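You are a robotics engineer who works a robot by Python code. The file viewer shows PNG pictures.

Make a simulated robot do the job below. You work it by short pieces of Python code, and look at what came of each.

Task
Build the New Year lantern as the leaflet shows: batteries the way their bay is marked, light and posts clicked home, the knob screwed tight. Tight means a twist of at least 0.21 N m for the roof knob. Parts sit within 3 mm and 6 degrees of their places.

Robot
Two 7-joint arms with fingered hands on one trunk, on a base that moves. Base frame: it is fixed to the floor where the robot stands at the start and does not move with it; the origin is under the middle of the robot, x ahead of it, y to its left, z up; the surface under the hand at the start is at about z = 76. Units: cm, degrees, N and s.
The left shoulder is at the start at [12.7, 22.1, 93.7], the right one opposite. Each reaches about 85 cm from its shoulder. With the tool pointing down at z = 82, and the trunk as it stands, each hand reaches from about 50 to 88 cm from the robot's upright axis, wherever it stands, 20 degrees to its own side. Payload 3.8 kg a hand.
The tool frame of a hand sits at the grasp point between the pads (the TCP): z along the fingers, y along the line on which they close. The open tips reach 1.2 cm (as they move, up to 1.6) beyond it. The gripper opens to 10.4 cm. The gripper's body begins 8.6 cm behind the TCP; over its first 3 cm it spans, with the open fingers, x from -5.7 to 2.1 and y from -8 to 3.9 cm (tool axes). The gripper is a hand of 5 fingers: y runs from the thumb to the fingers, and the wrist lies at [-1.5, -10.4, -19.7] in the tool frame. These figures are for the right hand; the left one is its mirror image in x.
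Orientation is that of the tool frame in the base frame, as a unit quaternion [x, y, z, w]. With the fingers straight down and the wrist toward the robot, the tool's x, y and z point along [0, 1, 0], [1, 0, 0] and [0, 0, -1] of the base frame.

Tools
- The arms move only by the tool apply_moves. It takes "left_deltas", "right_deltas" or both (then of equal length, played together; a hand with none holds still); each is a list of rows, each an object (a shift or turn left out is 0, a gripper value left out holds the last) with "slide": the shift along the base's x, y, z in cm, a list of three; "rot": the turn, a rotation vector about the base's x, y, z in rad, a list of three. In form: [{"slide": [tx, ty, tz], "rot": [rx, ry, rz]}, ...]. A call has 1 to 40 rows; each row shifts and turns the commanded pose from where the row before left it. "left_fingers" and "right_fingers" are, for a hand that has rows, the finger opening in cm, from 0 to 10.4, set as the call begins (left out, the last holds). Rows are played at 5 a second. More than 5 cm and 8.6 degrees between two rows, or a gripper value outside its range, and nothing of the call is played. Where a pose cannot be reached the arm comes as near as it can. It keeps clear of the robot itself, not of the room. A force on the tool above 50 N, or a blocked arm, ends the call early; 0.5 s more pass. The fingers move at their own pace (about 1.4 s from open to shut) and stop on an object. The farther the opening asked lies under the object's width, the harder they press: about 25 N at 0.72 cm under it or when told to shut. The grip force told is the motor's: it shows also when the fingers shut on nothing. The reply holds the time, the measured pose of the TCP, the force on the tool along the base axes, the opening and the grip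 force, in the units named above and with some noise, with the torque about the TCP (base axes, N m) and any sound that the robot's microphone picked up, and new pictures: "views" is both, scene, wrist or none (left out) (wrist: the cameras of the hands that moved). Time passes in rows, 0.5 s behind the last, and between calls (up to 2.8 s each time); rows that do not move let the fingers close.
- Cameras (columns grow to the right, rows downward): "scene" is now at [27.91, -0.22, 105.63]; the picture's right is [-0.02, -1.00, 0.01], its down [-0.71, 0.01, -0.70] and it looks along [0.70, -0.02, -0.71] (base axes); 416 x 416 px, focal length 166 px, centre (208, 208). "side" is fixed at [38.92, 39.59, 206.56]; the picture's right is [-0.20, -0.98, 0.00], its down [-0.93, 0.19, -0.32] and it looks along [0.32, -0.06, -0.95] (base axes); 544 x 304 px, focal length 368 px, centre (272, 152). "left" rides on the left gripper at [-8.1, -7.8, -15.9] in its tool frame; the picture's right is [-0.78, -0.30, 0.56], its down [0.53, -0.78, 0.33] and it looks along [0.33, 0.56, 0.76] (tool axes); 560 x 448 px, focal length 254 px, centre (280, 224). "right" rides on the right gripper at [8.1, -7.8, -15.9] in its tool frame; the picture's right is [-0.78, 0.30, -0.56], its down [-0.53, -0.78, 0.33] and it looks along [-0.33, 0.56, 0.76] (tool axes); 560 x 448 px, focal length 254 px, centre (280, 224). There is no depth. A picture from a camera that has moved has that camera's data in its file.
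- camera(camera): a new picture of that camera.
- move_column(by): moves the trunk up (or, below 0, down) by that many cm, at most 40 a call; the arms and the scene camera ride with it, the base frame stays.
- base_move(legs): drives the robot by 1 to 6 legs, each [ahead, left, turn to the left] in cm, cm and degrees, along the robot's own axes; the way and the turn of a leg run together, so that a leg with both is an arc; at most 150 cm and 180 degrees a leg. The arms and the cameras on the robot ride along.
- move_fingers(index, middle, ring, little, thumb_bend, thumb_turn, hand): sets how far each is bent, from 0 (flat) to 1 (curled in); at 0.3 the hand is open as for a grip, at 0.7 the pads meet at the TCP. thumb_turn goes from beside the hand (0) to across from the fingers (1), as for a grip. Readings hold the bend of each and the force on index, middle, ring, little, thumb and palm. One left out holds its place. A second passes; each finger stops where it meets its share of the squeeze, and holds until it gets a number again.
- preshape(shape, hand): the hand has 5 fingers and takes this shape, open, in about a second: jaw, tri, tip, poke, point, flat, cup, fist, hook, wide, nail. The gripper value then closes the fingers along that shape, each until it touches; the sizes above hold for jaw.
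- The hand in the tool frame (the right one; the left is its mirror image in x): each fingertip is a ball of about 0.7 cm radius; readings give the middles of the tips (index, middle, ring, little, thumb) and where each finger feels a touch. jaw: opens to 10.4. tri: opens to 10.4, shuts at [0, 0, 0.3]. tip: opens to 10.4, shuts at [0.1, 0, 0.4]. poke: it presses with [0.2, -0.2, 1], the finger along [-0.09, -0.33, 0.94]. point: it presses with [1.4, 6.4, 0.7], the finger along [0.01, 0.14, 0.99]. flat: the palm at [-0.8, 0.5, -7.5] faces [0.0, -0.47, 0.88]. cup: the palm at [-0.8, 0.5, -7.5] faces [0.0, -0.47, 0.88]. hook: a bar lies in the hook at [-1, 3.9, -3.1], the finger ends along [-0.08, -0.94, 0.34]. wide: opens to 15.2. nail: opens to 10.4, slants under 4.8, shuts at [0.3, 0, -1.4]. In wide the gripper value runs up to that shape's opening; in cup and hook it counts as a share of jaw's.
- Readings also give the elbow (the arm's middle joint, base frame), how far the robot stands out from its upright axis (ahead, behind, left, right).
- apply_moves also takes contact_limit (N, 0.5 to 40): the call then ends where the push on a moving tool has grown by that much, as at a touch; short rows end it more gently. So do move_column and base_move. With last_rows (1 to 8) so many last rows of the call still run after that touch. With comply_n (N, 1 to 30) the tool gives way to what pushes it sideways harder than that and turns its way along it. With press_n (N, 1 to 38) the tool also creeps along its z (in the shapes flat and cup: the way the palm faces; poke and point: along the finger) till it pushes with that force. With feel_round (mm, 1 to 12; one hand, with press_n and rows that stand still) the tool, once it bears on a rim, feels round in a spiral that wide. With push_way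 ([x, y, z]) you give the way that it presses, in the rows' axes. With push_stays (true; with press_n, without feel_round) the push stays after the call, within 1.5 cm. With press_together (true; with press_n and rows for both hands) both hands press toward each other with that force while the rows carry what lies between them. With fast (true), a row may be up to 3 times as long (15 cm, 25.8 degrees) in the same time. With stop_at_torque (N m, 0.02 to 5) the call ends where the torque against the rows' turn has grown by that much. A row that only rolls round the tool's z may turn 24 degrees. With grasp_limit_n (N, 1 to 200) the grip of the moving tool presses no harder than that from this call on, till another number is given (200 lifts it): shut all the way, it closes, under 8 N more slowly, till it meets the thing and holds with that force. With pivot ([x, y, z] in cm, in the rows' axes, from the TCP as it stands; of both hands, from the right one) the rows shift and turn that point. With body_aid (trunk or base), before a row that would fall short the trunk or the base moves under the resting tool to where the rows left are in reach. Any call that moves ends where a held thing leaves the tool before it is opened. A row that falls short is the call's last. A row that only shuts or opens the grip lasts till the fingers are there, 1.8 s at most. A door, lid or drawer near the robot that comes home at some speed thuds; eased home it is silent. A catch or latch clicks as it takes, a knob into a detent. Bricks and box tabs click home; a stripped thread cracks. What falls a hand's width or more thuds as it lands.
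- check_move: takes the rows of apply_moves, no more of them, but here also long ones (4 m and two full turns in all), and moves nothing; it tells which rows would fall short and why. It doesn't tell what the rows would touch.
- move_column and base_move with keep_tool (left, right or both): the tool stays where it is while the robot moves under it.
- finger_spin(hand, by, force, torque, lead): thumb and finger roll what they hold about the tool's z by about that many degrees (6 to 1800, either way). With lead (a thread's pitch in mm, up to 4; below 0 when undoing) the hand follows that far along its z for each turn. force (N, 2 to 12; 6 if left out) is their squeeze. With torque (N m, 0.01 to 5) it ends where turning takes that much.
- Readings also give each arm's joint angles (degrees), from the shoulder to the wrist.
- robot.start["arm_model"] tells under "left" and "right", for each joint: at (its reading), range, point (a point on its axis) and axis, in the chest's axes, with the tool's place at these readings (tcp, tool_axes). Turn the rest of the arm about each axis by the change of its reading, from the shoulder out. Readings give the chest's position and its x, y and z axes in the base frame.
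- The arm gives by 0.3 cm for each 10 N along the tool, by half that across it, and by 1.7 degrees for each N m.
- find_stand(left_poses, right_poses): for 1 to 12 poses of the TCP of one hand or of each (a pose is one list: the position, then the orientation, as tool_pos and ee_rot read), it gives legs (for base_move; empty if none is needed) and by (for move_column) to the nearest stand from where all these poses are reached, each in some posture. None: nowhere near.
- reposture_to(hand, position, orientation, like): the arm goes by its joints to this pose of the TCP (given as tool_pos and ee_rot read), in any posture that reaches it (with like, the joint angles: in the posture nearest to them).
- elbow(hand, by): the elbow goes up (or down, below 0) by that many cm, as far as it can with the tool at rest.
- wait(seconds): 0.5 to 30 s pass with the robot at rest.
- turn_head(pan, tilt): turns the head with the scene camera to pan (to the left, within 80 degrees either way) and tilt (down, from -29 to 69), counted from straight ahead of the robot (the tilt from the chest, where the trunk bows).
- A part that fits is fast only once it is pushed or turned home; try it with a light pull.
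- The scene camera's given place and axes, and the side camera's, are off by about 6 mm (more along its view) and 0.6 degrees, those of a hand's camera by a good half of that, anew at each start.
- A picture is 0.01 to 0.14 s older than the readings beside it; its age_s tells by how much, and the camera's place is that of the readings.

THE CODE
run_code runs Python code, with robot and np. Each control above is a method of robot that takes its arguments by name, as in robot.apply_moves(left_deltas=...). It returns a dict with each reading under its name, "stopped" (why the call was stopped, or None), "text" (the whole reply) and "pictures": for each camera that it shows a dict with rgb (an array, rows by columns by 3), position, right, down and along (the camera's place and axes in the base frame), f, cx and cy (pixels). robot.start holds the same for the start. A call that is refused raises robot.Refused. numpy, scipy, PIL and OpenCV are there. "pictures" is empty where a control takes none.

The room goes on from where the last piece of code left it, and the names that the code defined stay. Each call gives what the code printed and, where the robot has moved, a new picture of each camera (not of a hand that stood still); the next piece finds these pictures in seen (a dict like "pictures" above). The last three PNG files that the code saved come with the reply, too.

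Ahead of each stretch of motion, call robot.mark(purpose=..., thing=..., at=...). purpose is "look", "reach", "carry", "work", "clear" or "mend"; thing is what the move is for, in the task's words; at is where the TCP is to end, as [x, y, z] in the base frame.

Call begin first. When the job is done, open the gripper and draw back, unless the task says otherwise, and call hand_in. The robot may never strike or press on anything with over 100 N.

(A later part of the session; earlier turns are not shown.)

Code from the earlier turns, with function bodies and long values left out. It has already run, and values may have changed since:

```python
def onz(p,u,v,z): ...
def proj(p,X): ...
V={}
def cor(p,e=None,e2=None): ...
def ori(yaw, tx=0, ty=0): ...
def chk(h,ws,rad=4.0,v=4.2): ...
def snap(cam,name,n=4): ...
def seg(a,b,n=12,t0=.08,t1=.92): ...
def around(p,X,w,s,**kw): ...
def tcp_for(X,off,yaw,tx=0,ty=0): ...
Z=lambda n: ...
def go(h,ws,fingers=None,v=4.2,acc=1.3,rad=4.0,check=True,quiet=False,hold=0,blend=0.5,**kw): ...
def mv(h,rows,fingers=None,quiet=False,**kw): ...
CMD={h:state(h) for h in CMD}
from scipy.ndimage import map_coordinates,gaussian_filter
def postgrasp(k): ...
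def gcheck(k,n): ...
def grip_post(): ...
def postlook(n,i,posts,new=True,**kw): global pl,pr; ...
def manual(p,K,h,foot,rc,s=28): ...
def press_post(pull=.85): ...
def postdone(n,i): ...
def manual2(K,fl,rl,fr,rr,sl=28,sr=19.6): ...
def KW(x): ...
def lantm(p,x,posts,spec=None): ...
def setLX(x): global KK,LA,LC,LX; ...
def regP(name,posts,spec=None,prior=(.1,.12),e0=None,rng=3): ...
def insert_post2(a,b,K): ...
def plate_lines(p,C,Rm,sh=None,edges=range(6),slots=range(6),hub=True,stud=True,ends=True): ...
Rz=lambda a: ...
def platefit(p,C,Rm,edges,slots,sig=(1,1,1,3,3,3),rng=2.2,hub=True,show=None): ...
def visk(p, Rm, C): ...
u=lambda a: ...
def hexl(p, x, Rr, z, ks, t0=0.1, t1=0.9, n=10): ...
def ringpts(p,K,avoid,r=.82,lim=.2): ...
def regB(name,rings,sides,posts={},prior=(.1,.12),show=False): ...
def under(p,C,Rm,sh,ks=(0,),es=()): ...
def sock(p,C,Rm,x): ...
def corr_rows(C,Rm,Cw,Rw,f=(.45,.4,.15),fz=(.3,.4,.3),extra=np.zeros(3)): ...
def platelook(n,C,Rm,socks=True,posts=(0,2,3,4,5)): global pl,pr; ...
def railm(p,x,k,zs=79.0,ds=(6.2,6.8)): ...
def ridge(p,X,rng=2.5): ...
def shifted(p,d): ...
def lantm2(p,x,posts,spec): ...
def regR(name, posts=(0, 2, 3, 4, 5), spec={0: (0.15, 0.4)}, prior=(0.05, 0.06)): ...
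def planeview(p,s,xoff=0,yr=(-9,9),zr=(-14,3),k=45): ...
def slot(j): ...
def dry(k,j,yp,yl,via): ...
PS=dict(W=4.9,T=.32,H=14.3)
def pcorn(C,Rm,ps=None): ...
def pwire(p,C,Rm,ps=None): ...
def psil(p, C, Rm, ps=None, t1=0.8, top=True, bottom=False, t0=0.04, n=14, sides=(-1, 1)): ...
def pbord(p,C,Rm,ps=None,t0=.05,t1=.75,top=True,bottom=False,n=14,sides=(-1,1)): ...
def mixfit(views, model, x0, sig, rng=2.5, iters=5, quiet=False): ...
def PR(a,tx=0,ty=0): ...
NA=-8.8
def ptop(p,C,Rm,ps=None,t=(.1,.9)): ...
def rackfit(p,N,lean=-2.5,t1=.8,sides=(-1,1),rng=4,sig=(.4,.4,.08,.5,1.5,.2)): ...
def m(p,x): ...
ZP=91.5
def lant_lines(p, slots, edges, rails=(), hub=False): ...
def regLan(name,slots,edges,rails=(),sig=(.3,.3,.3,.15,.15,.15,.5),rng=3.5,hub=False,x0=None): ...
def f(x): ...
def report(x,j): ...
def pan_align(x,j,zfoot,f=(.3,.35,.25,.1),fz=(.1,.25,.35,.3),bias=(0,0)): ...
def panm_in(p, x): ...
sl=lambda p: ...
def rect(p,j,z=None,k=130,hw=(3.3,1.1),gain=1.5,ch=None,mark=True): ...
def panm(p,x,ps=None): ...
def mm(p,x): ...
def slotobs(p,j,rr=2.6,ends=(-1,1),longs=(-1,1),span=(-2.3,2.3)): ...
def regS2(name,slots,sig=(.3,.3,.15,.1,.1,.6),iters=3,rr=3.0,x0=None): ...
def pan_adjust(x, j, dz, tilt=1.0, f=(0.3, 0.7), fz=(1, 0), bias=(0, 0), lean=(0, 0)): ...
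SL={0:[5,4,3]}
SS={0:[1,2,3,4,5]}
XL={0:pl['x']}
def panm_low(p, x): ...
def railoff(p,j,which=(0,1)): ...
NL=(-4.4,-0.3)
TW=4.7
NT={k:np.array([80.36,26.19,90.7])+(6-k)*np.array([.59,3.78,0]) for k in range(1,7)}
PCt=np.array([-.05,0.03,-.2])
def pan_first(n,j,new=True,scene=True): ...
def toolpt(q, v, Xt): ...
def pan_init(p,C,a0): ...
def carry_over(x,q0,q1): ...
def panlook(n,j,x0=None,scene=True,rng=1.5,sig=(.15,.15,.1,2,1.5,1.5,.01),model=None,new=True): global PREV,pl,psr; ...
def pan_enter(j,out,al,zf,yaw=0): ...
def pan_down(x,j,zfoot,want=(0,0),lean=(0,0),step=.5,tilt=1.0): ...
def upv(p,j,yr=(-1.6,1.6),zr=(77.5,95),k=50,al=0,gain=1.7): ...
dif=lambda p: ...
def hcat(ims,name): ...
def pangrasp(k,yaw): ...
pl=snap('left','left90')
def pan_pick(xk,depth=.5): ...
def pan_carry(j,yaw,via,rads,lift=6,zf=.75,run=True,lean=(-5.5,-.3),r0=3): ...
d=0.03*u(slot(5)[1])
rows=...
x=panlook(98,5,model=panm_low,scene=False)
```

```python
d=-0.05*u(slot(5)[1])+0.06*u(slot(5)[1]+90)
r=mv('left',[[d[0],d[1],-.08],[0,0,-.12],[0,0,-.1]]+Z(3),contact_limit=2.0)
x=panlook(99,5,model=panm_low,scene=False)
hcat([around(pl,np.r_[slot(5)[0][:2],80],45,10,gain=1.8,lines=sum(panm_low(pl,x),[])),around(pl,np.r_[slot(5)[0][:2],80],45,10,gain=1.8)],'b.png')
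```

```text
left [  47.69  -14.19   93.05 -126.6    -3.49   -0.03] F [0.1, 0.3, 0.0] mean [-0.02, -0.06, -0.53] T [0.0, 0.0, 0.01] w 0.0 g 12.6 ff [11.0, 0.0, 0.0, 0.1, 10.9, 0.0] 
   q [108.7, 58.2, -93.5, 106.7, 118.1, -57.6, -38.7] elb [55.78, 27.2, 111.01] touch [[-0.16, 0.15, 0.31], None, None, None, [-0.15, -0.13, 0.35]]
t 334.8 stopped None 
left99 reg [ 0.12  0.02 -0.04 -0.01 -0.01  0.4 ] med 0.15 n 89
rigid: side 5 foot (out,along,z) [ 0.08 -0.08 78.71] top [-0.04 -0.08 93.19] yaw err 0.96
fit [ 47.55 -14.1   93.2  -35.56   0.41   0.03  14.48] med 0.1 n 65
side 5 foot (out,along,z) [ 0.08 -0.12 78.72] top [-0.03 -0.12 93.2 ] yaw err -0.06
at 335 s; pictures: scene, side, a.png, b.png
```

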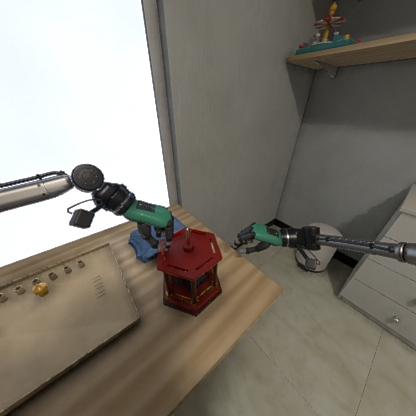

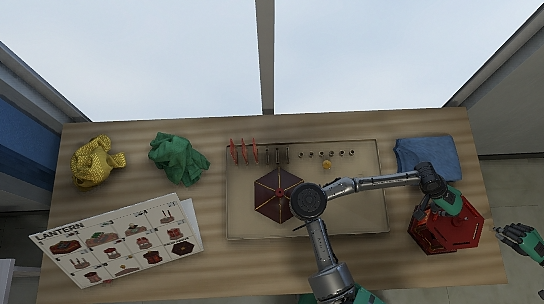

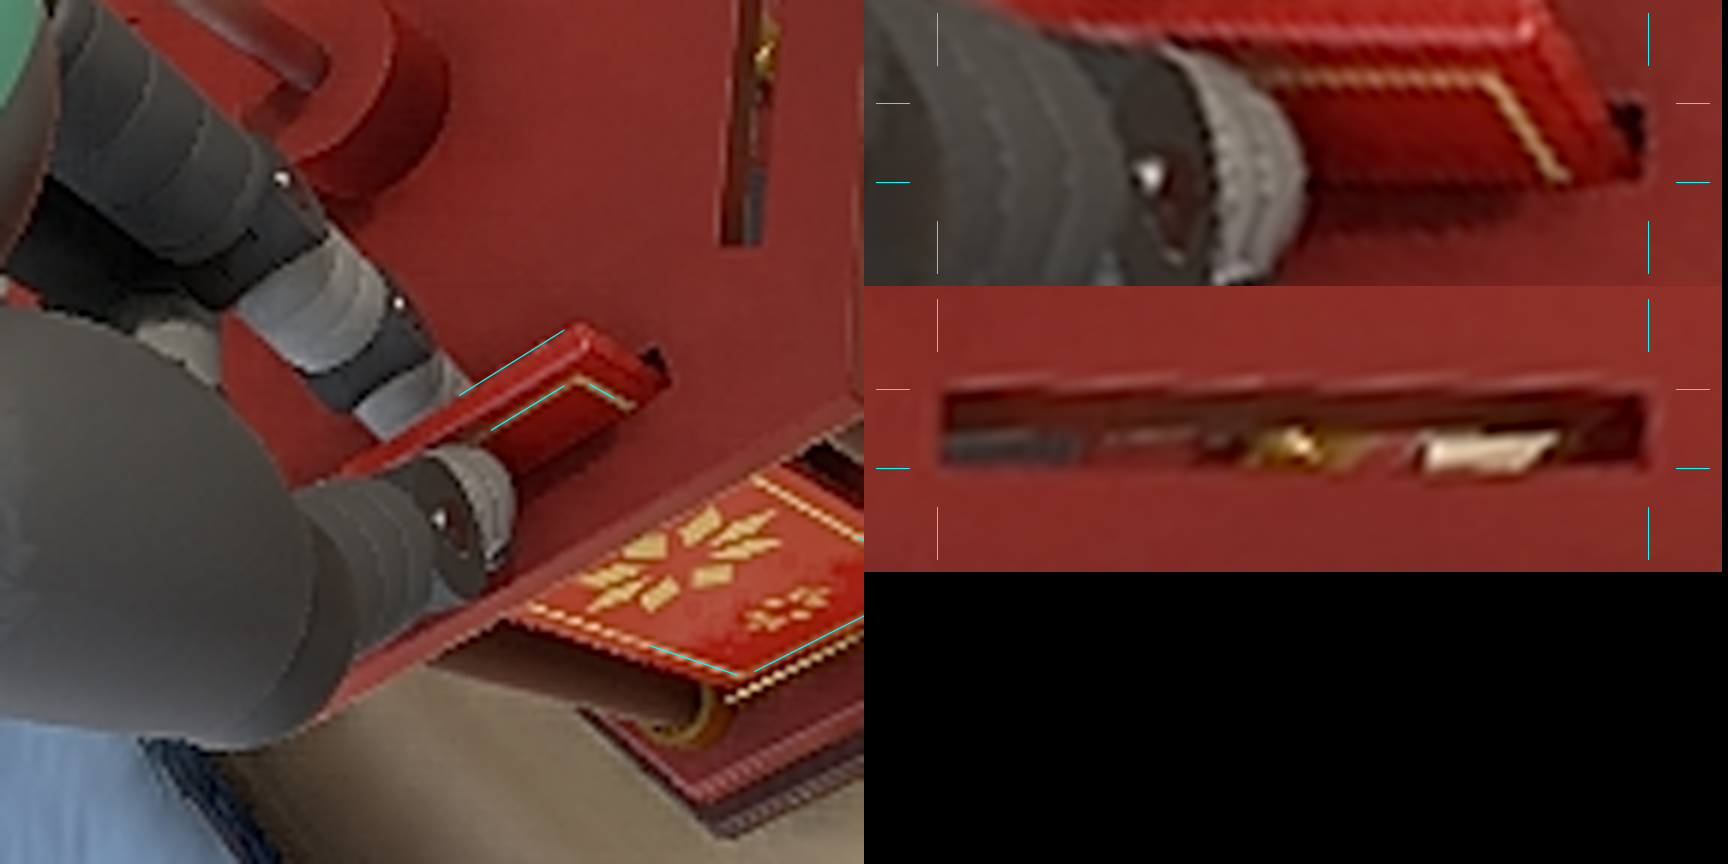

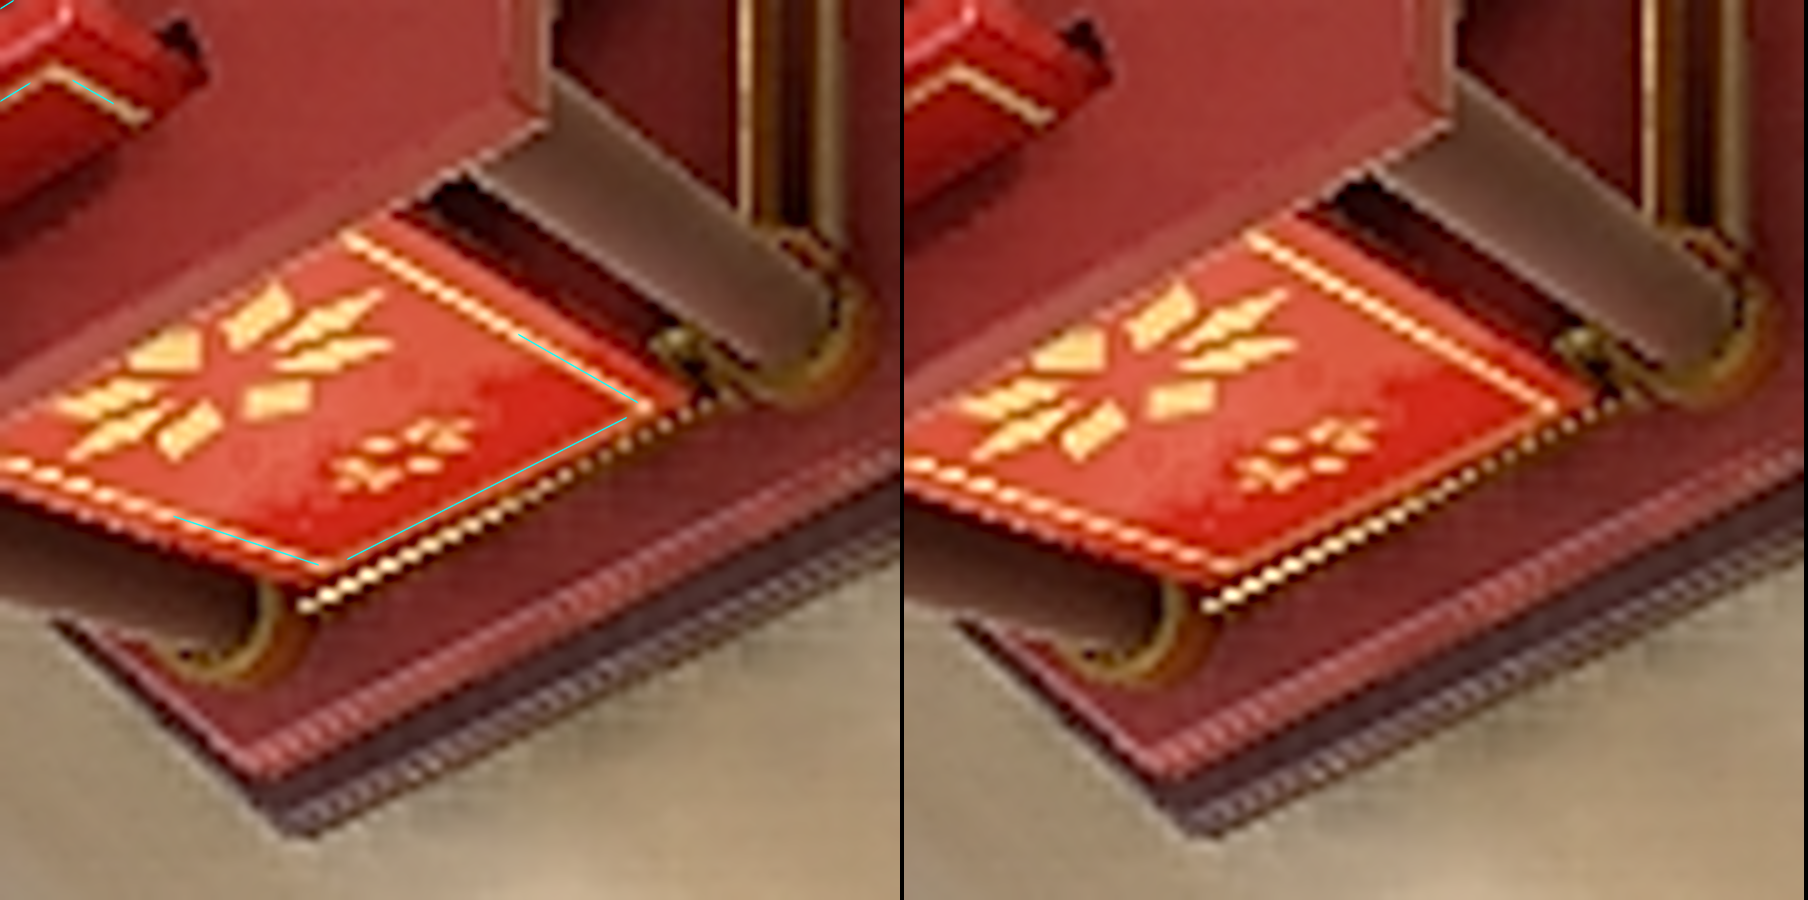

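```python
robot.mark(purpose='clear',thing='panel',at=[47.7,-14.2,100.0])
r=mv('left',[[0,0,0],[0,0,0.05],[0,0,.15]],fingers=1.7)
x0=x.copy(); x0[2]=92.78
x=panlook(100,5,x0=x0,model=panm_low,scene=False)
print(NL,PCt,TW,NT,PS)
hcat([around(pl,np.r_[slot(5)[0][:2],80],45,10,gain=1.8,lines=sum(panm_low(pl,x),[])),around(pl,np.r_[slot(5)[0][:2],80],45,10,gain=1.8)],'b.png')
```

```text
left [  47.61  -14.21   93.29 -126.57   -3.52   -0.04] F [-0.4, 1.1, -0.2] mean None T [0.01, 0.02, 0.01] w 1.79 g 0.1 ff [0.0, 0.0, 0.0, 0.0, 0.0, 0.0] 
   q [108.9, 58.3, -93.4, 106.8, 118.2, -57.9, -38.5] elb [55.64, 27.04, 111.3] touch None
t 336.7 stopped None 
left100 reg [ 0.12  0.03 -0.1  -0.   -0.    0.33] med 0.16 n 89
fit [ 47.5  -14.07  92.76 -36.56   0.99   0.86  14.48] med 0.09 n 56
side 5 foot (out,along,z) [ 0.22  0.14 78.29] top [-0.03 -0.08 92.76] yaw err -1.06
(-4.4, -0.3) [-0.05  0.03 -0.2 ] 4.7 {1: array([83.31, 45.09, 90.7 ]), 2: array([82.72, 41.31, 90.7 ]), 3: array([82.13, 37.53, 90.7 ]), 4: array([81.54, 33.75, 90.7 ]), 5: array([80.95, 29.97, 90.7 ]), 6: array([80.36, 26.19, 90.7 ])} {'W': 5.1, 'T': 0.4, 'H': 14.48, 'bx': 2.11, 'bz': 0.46}
at 337 s; pictures: scene, left, side, a.png, b.png
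```

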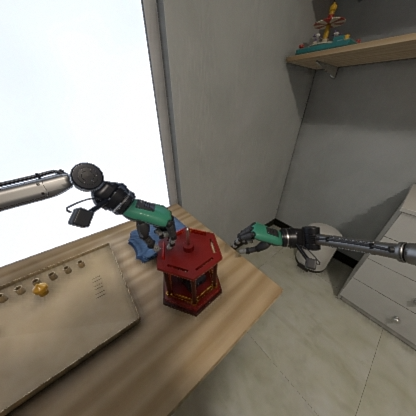

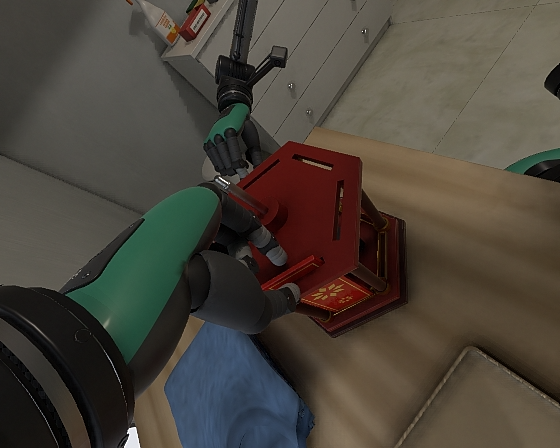

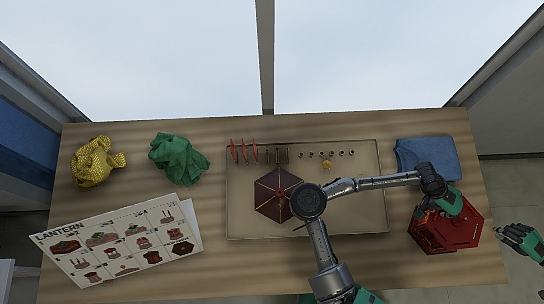

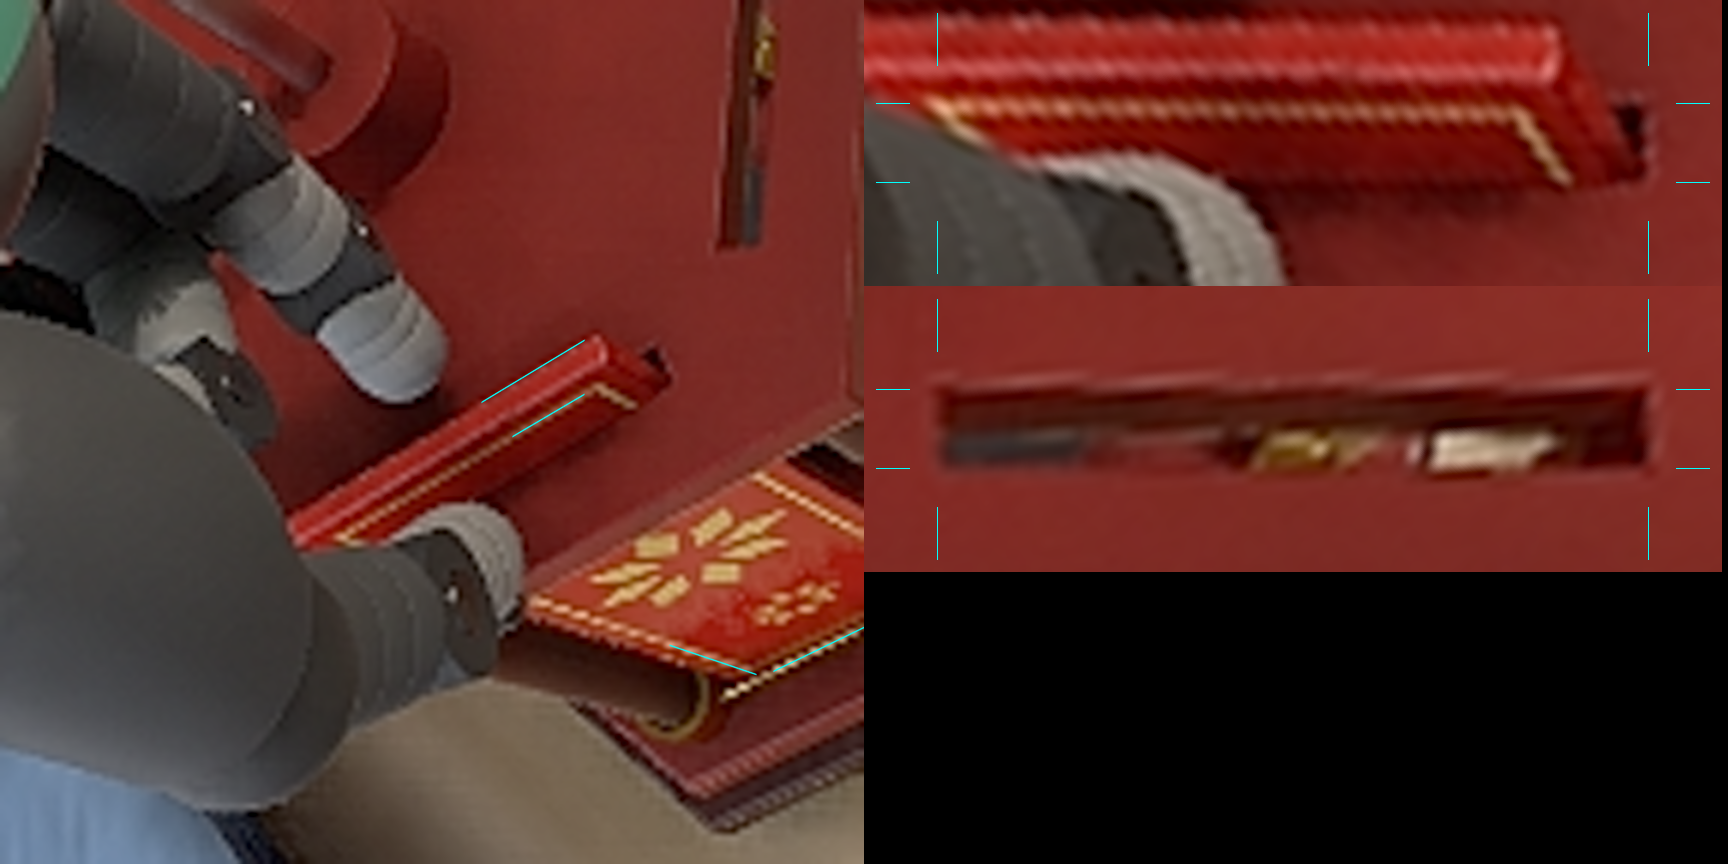

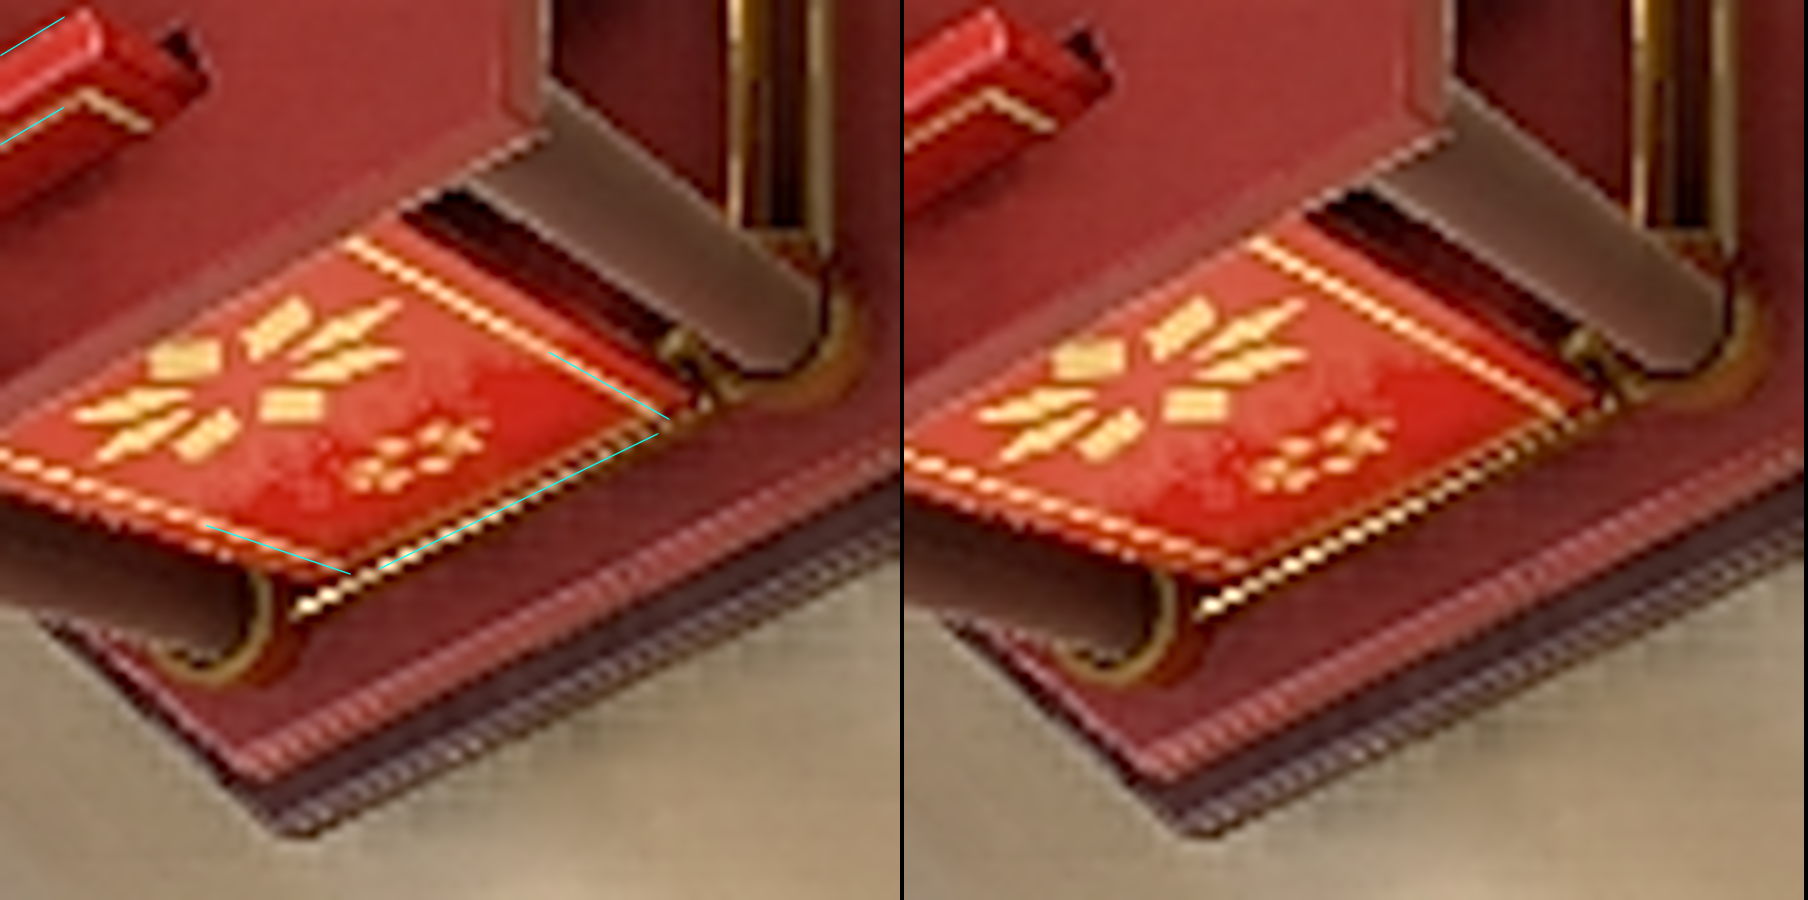

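```python
print(ori(0,-5,0).apply([0,0,1]), ori(86,-5,0).apply([0,0,1]), PR(NA,-2.5,0).apply([0,0,1]))
c=CMD['left'].copy()
for tx in (-4.4,-7.5):
  for k in (3,2,1):
    g=tcp_for(NT[k]-[0,.02,.5],[-.05,0.05,.35],85,tx,-.3); print(k,g)
    ws=[c+[0,0,7,0,0,0],[60,-2,101,-80,-4.4,0],[77,22,98,30,-5,0],g+[0,0,4,0,0,0],g]
    chk('left',ws,rad=[4,12,12,2])
```

```text
[ 0.09  0.   -1.  ] [ 0.01  0.09 -1.  ] [0.01 0.04 1.  ]
3 [82.07 37.44 90.54 85.   -4.4  -0.3 ]
31 rows: every row is in reach 
2 [82.66 41.22 90.54 85.   -4.4  -0.3 ]
31 rows: every row is in reach 
1 [83.25 45.   90.54 85.   -4.4  -0.3 ]
31 rows: every row is in reach 
3 [82.07 37.42 90.54 85.   -7.5  -0.3 ]
31 rows: every row is in reach 
2 [82.66 41.2  90.54 85.   -7.5  -0.3 ]
31 rows: every row is in reach 
1 [83.25 44.98 90.54 85.   -7.5  -0.3 ]
31 rows: every row is in reach
at 337 s; pictures: scene, side
```

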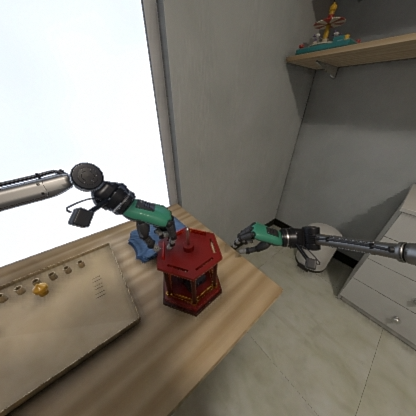

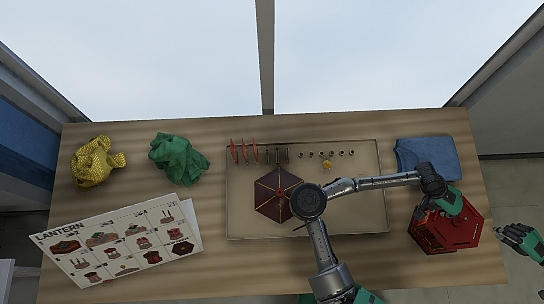

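```python
for k,j,yaw in ((3,4,-60.8),(2,3,-0.8),(1,2,-120.8)):
    g=tcp_for(NT[k]-[0,.02,.5],[-.05,0.05,.35],85,-3.5,-.3)
    S,a=slot(j); w=tcp_for([S[0],S[1],ZP+.75+PS['H']],PCt,yaw,-5.5,-.3); print(w)
    pre=[c+[0,0,7,0,0,0],[60,-2,101,-80,-4.4,0],[77,22,98,30,-5,0],g+[0,0,4,0,0,0],g]
    ws=[g+[0,0,6,0,0,0],[79,26,100,55,-4.4,0],[70,8,107,(55+yaw)/2-10,-4.4,0],w+[0,0,1.5,0,0,0],w,w+[0,0,-14,0,0,0]]
    chk('left',pre+ws,rad=[4,12,12,2,.1,2,8,10,1,.5])
```

```text
[ 41.03 -13.35 106.53 -60.8   -5.5   -0.3 ]
40 rows: every row is in reach 
[ 37.21 -18.62 106.53  -0.8   -5.5   -0.3 ]
40 rows: every row is in reach 
[  39.97  -24.59  106.53 -120.8    -5.5    -0.3 ]
40 rows: every row is in reach
at 337 s; pictures: scene, side
```

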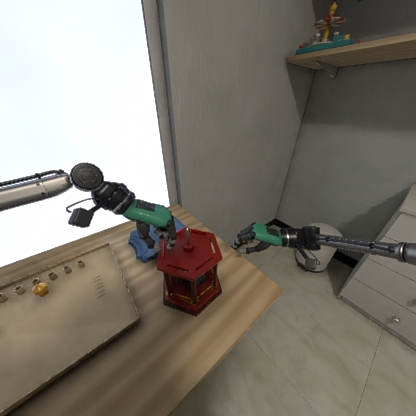

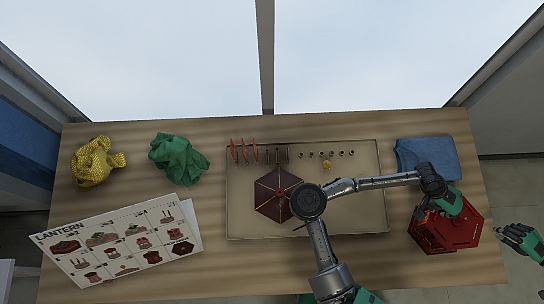

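```python
g=tcp_for(NT[3]-[0,.02,.5],[-.05,0.05,.35],84,-3.5,-.3)
robot.mark(purpose='reach',thing='panel',at=[float(v) for v in g[:3]])
c=CMD['left'].copy()
r=go('left',[c+[0,0,6,0,0,0],[60,-2,101,-85,-4.4,0],[77,22,98,30,-4.4,0],g+[0,0,5,0,0,0],g+[0,0,2.0,0,0,0]],rad=[3,12,12,2],v=4.4,hold=3,blend=0)
p=snap('left','left101')
xk,L=rackfit(p,NT[3],sides=(-1,1))
hcat([around(p,NT[3]-[0,0,4],80,6,lines=L,gain=1.2),around(p,NT[3]-[0,0,4],80,6,gain=1.2)],'a.png')
```

```text
err [-0.14 -0.16 -0.07 -0.43  0.2  -0.06]
left [81.93 37.28 92.48 83.57 -3.3  -0.36] F [1.2, -0.5, 1.1] mean [-0.03, -0.05, -0.12] T [-0.01, -0.02, -0.01] w 1.79 g 0.0 ff [0.0, 0.0, 0.1, 0.1, 0.0, 0.0] 
   q [105.4, 89.0, -89.4, 75.8, 51.0, -109.9, 108.6] elb [50.12, 41.32, 109.27] touch None
t 344.1 stopped None 
fit [81.9  37.58 90.71 -8.64 -2.33 -0.02] med 0.1 n 68
at 344 s; pictures: scene, left, side, a.png
```

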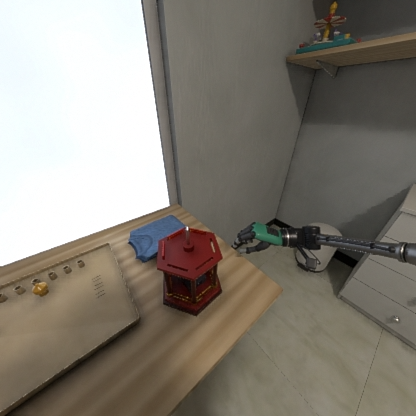

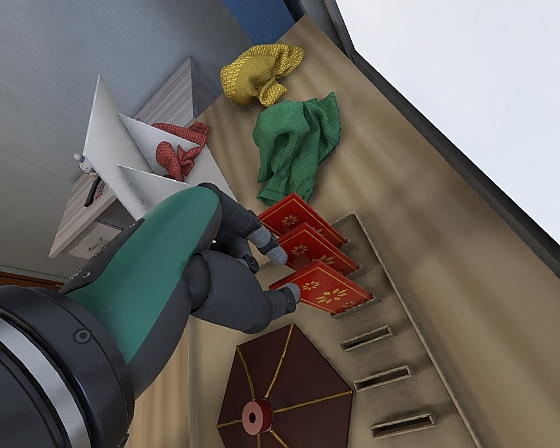

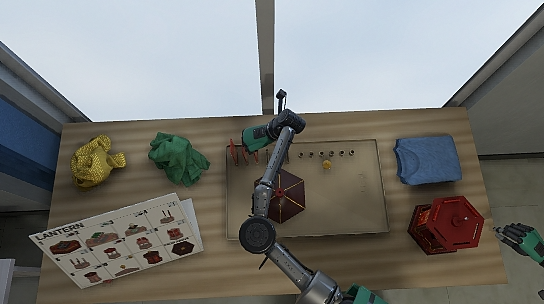

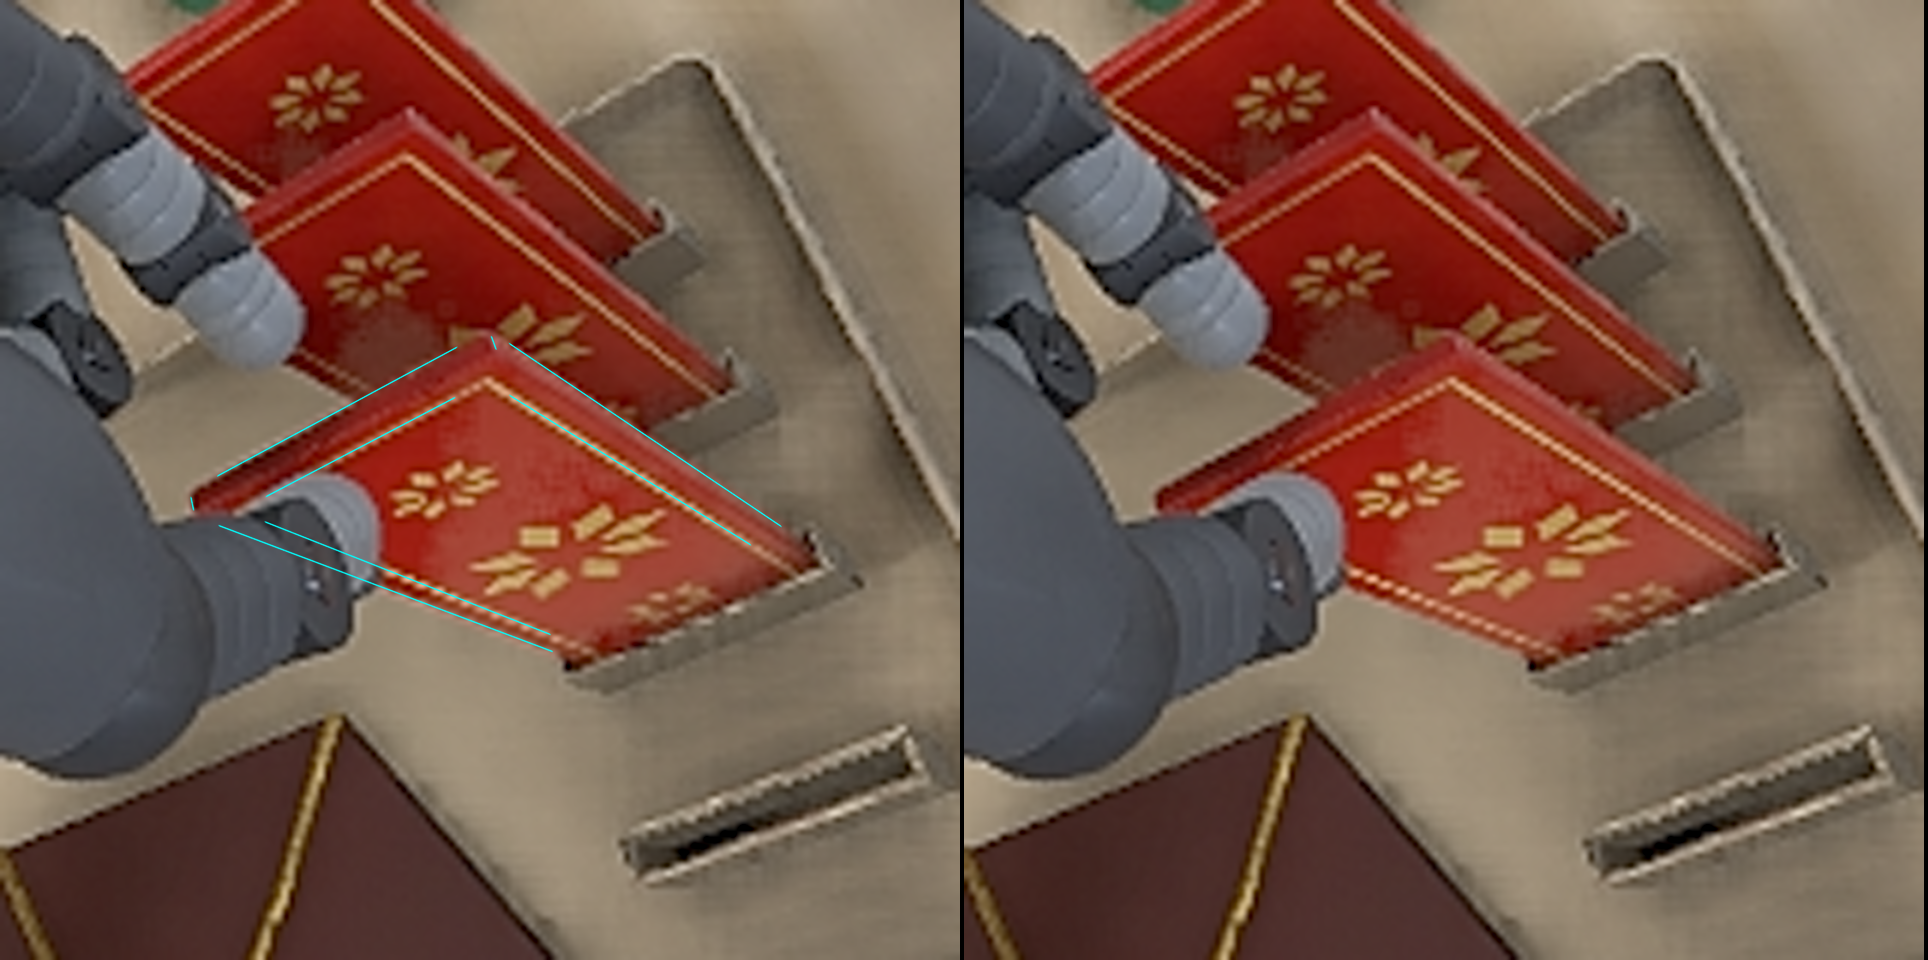

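```python
z0=pan_pick(xk,.5)
print(CMD['left'])
S,a=slot(4); w=tcp_for([S[0],S[1],ZP+.75+PS['H']],PCt,-62.5,-5,-.3); c=CMD['left'].copy()
ws=[c+[0,0,6,0,0,0],[79,24,101,50,-4.4,0],[66,4,107.5,-25,-4.4,0],w+[0,0,1.8,0,0,0],w]
chk('left',ws+[w+[0,0,-14,0,0,0]],rad=[2.5,8,10,1,.5])
```

```text
[81.96 37.66 90.72 83.57 -3.34 -0.33] 0.02 [10.7, 0.1, 0.1, 0.0, 10.7, 0.0] [[-0.25, 0.24, 0.35], None, None, None, [0.01, -0.23, 0.35]] [-0.3, 0.52, 0.52] [-0.14, -0.64, 0.29]
[81.99 37.68 90.63 84.   -3.5  -0.3 ]
27 rows: every row is in reach
at 347 s; pictures: scene, left, side
```

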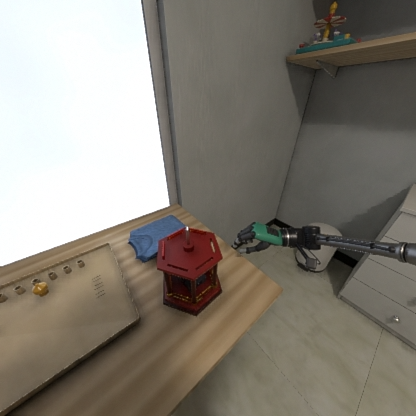

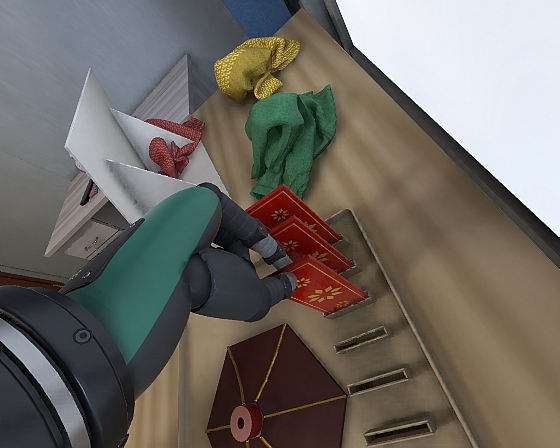

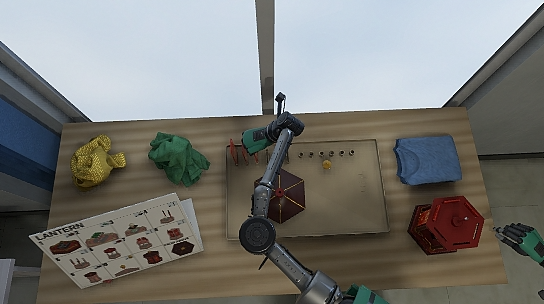

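```python
SL[4]=[3,2,1] ; SS[4]=[2,3]
robot.mark(purpose='carry',thing='panel',at=[float(w[0]),float(w[1]),93.1])
ws=[c+[0,0,6,0,0,0],[79,24,101,50,-4.4,0],[64,4,108.3,-25,-4.4,0],w+[0,0,1.8,0,0,0],w]
r=go('left',ws,rad=[2.5,8,10,1],v=4.2,acc=.8,hold=3,blend=0)
p=snap('left','left102'); snap('scene','scene102'); snap('right','right102')
L=[proj(p,np.array([slot(j)[0]+[0,0,ZP]+Rz(slot(j)[1]).apply([0,s_*2.7,0]) for s_ in (-1,1)])) for j in range(6)]
hcat([around(p,np.r_[LX[:2],ZP],90,5,gain=1.3,lines=L),around(cor(V['scene102']),np.r_[LX[:2],ZP],55,8,gain=1.3)],'a.png')
```

```text
err [-0.08  0.12  0.06 -0.31  0.12 -0.33]
left [ 40.96 -13.23 106.59 -62.81  -4.88  -0.63] F [-0.1, -1.1, -0.7] mean [-0.13, 0.03, -0.61] T [0.01, -0.02, -0.02] w 0.02 g 12.0 ff [11.1, 0.1, 0.1, 0.0, 11.1, 0.1] 
   q [117.8, 50.7, -73.7, 129.4, 78.9, -86.2, 63.7] elb [55.28, 24.26, 115.47] touch [[-0.39, 0.25, 0.38], None, None, None, [-0.29, -0.17, 0.35]]
t 353.8 stopped None
at 354 s; pictures: scene, left, side, a.png
```

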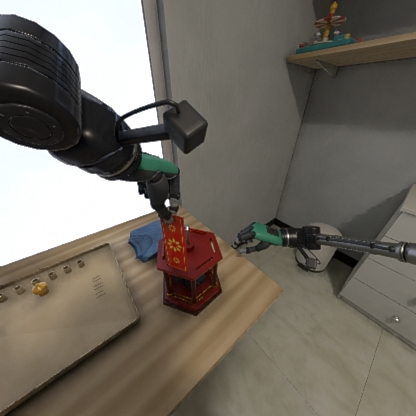

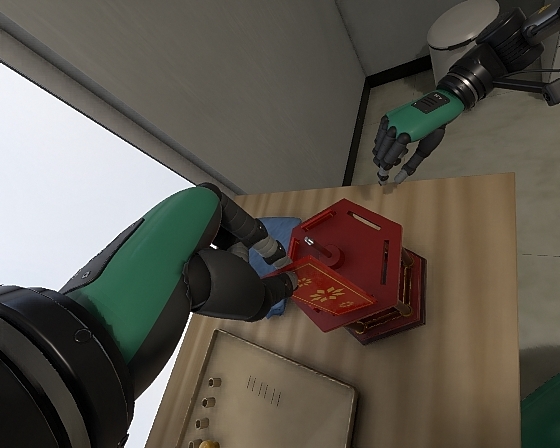

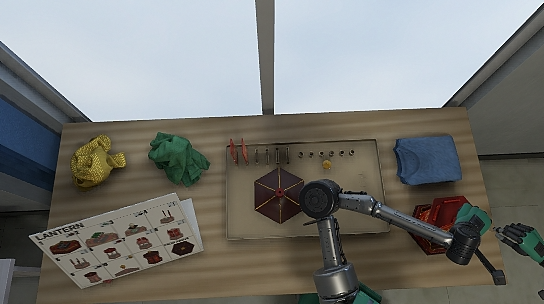

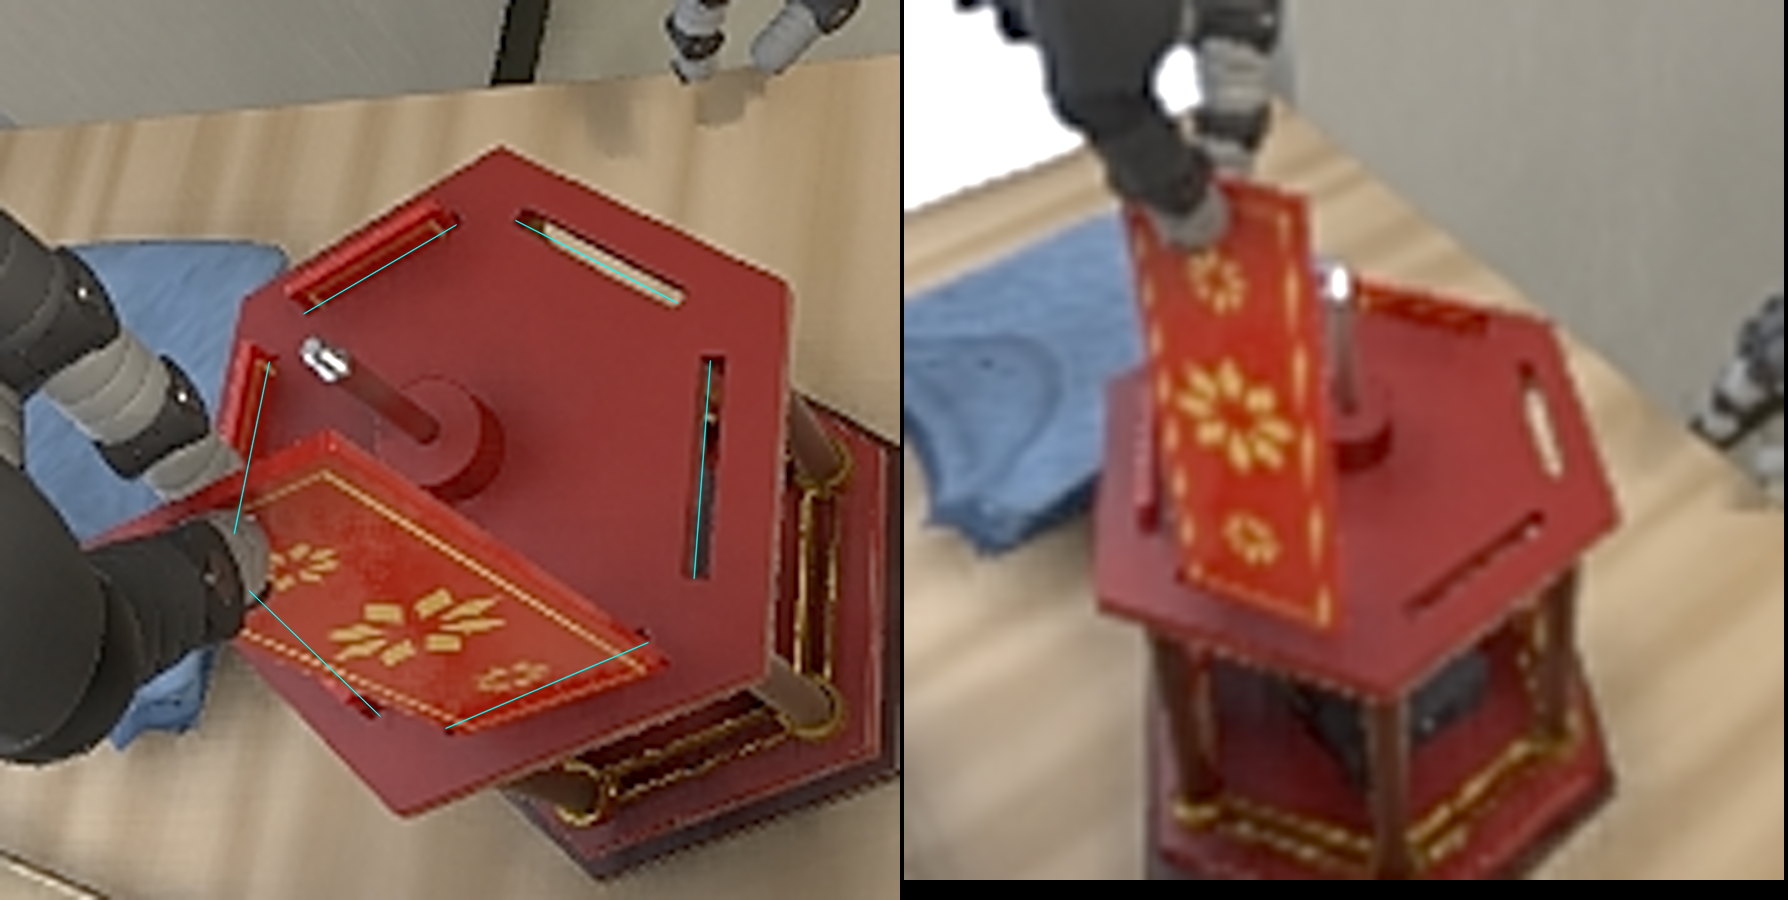

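```python
def rimobs(p,k,rr=2.5,span=(.1,.9),n=12,Rr=9.28):
    # top edge of the plate on side k: first change of colour going out from the plate's top
    a=LX[2]-60*k; X=seg(Rr*u(a+30)+[LX[0],LX[1],ZP],Rr*u(a-30)+[LX[0],LX[1],ZP],n,*span); Q=proj(p,X); t_=Q[-1]-Q[0]; t_/=np.linalg.norm(t_)
    nn=np.array([-t_[1],t_[0]]); nn*=np.sign(nn@(proj(p,X+.1*u(a))-Q).mean(0)); im=gaussian_filter(p['f32'],(.3,.3,0))
    t=np.arange(-rr-1.5,rr+1,.1); q=Q[:,None]+t[None,:,None]*nn
    pf=np.stack([map_coordinates(im[...,c],[q[...,1]-.5,q[...,0]-.5],order=1) for c in range(3)],-1); out=[]
    for i in range(n):
        bg=pf[i,:8].mean(0); d=np.linalg.norm(pf[i]-bg,axis=1); th=.2*np.linalg.norm(bg); i0=np.argmax(d>th)
        if d[i0]<=th or i0<8 or bg[0]<1.7*bg[1]: continue
        pk=d[i0:i0+14].max(); i1=np.argmax(d>pk/2); out.append((X[i],Q[i]+(t[i1]-.05)*nn,nn))
    return out
def rimres(q,k,**kw):
    ob=rimobs(q,k,**kw)
    if not ob: return None
    d=[(onz(q,o[1][0],o[1][1],ZP)-o[0])@u(LX[2]-60*k) for o in ob]; return (round(float(np.median(d)),2),round(float(np.std(d)),2),len(d))
for nm in ('left93','left94','left95','left96','left97','left99'):
    q=regS2(nm,SL[5],x0=XL[5]); print([(k,rimres(q,k)) for k in (2,3,4,5)])
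q=regS2('left102',[3,2],rr=4,iters=4); print([(k,rimres(q,k)) for k in (1,2,3,4)])
```

```text
left93 reg [ 0.19  0.14 -0.06 -0.   -0.01  0.17] med 0.15 n 89
[(2, (0.01, 0.04, 12)), (3, (0.05, 0.03, 12)), (4, (0.11, 0.06, 12)), (5, (0.03, 0.1, 12))]
left94 reg [ 0.11  0.17 -0.01 -0.02 -0.    0.11] med 0.15 n 90
[(2, (0.01, 0.02, 12)), (3, (0.02, 0.02, 12)), (4, (0.08, 0.07, 12)), (5, (0.02, 0.01, 12))]
left95 reg [ 0.19  0.22 -0.01 -0.01  0.    0.14] med 0.15 n 89
[(2, (0.03, 0.02, 12)), (3, (0.02, 0.02, 12)), (4, (0.07, 0.06, 12)), (5, (0.03, 0.06, 12))]
left96 reg [ 0.19  0.2  -0.09 -0.   -0.01  0.11] med 0.13 n 89
[(2, (0.01, 0.01, 12)), (3, (0.01, 0.02, 12)), (4, (0.03, 0.05, 12)), (5, (0.02, 0.06, 12))]
left97 reg [ 0.19  0.03 -0.01 -0.02 -0.01  0.29] med 0.16 n 89
[(2, (-0.04, 0.03, 11)), (3, (0.01, 0.02, 12)), (4, (-0.03, 0.09, 12)), (5, (-0.01, 0.02, 12))]
left99 reg [ 0.12  0.02 -0.03 -0.01 -0.01  0.41] med 0.15 n 89
[(2, (-0.03, 0.03, 11)), (3, (0.01, 0.02, 12)), (4, (0.04, 0.1, 12)), (5, (-0.01, 0.01, 4))]
left102 reg [ 0.06  0.15 -0.04  0.   -0.    0.5 ] med 0.13 n 60
[(1, (-0.31, 0.17, 12)), (2, (0.03, 0.02, 12)), (3, (0.08, 0.03, 12)), (4, (0.04, 0.06, 12))]
at 354 s; pictures: none, as the robot has not moved
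```

```python
_slotobs=slotobs
def slotobs(p,j,rr=2.6,**kw):
    if isinstance(j,str): return rimobs(p,int(j[1]),rr=rr,Rr=9.30,**kw)
    return _slotobs(p,j,rr=rr,**kw)
SL[4]=[3,2,'r2','r3','r4',('r1',{'span':(.75,.95),'n':5})]; SS[4]=[2,3,'r2','r3','r4']
x=pan_first(102,4,new=False)
```

```text
left102 reg [ 0.07  0.14 -0.08  0.    0.01  0.59] med 0.15 n 101
init 0.07 [ 40.88 -13.34 106.72  24.14  -1.05  -1.47  14.48]
left102 reg [ 0.07  0.14 -0.07  0.    0.01  0.58] med 0.15 n 101
scene102 reg [-0.13  0.05  0.01 -0.01  0.    0.16] med 0.16 n 96
fit [ 40.87 -13.32 106.72  23.74  -0.74  -1.02  14.48] med 0.15 n 76
side 4 foot (out,along,z) [-0.08 -0.16 92.24] top [  0.11   0.09 106.72] yaw err -0.76
at 354 s; pictures: a.png
```

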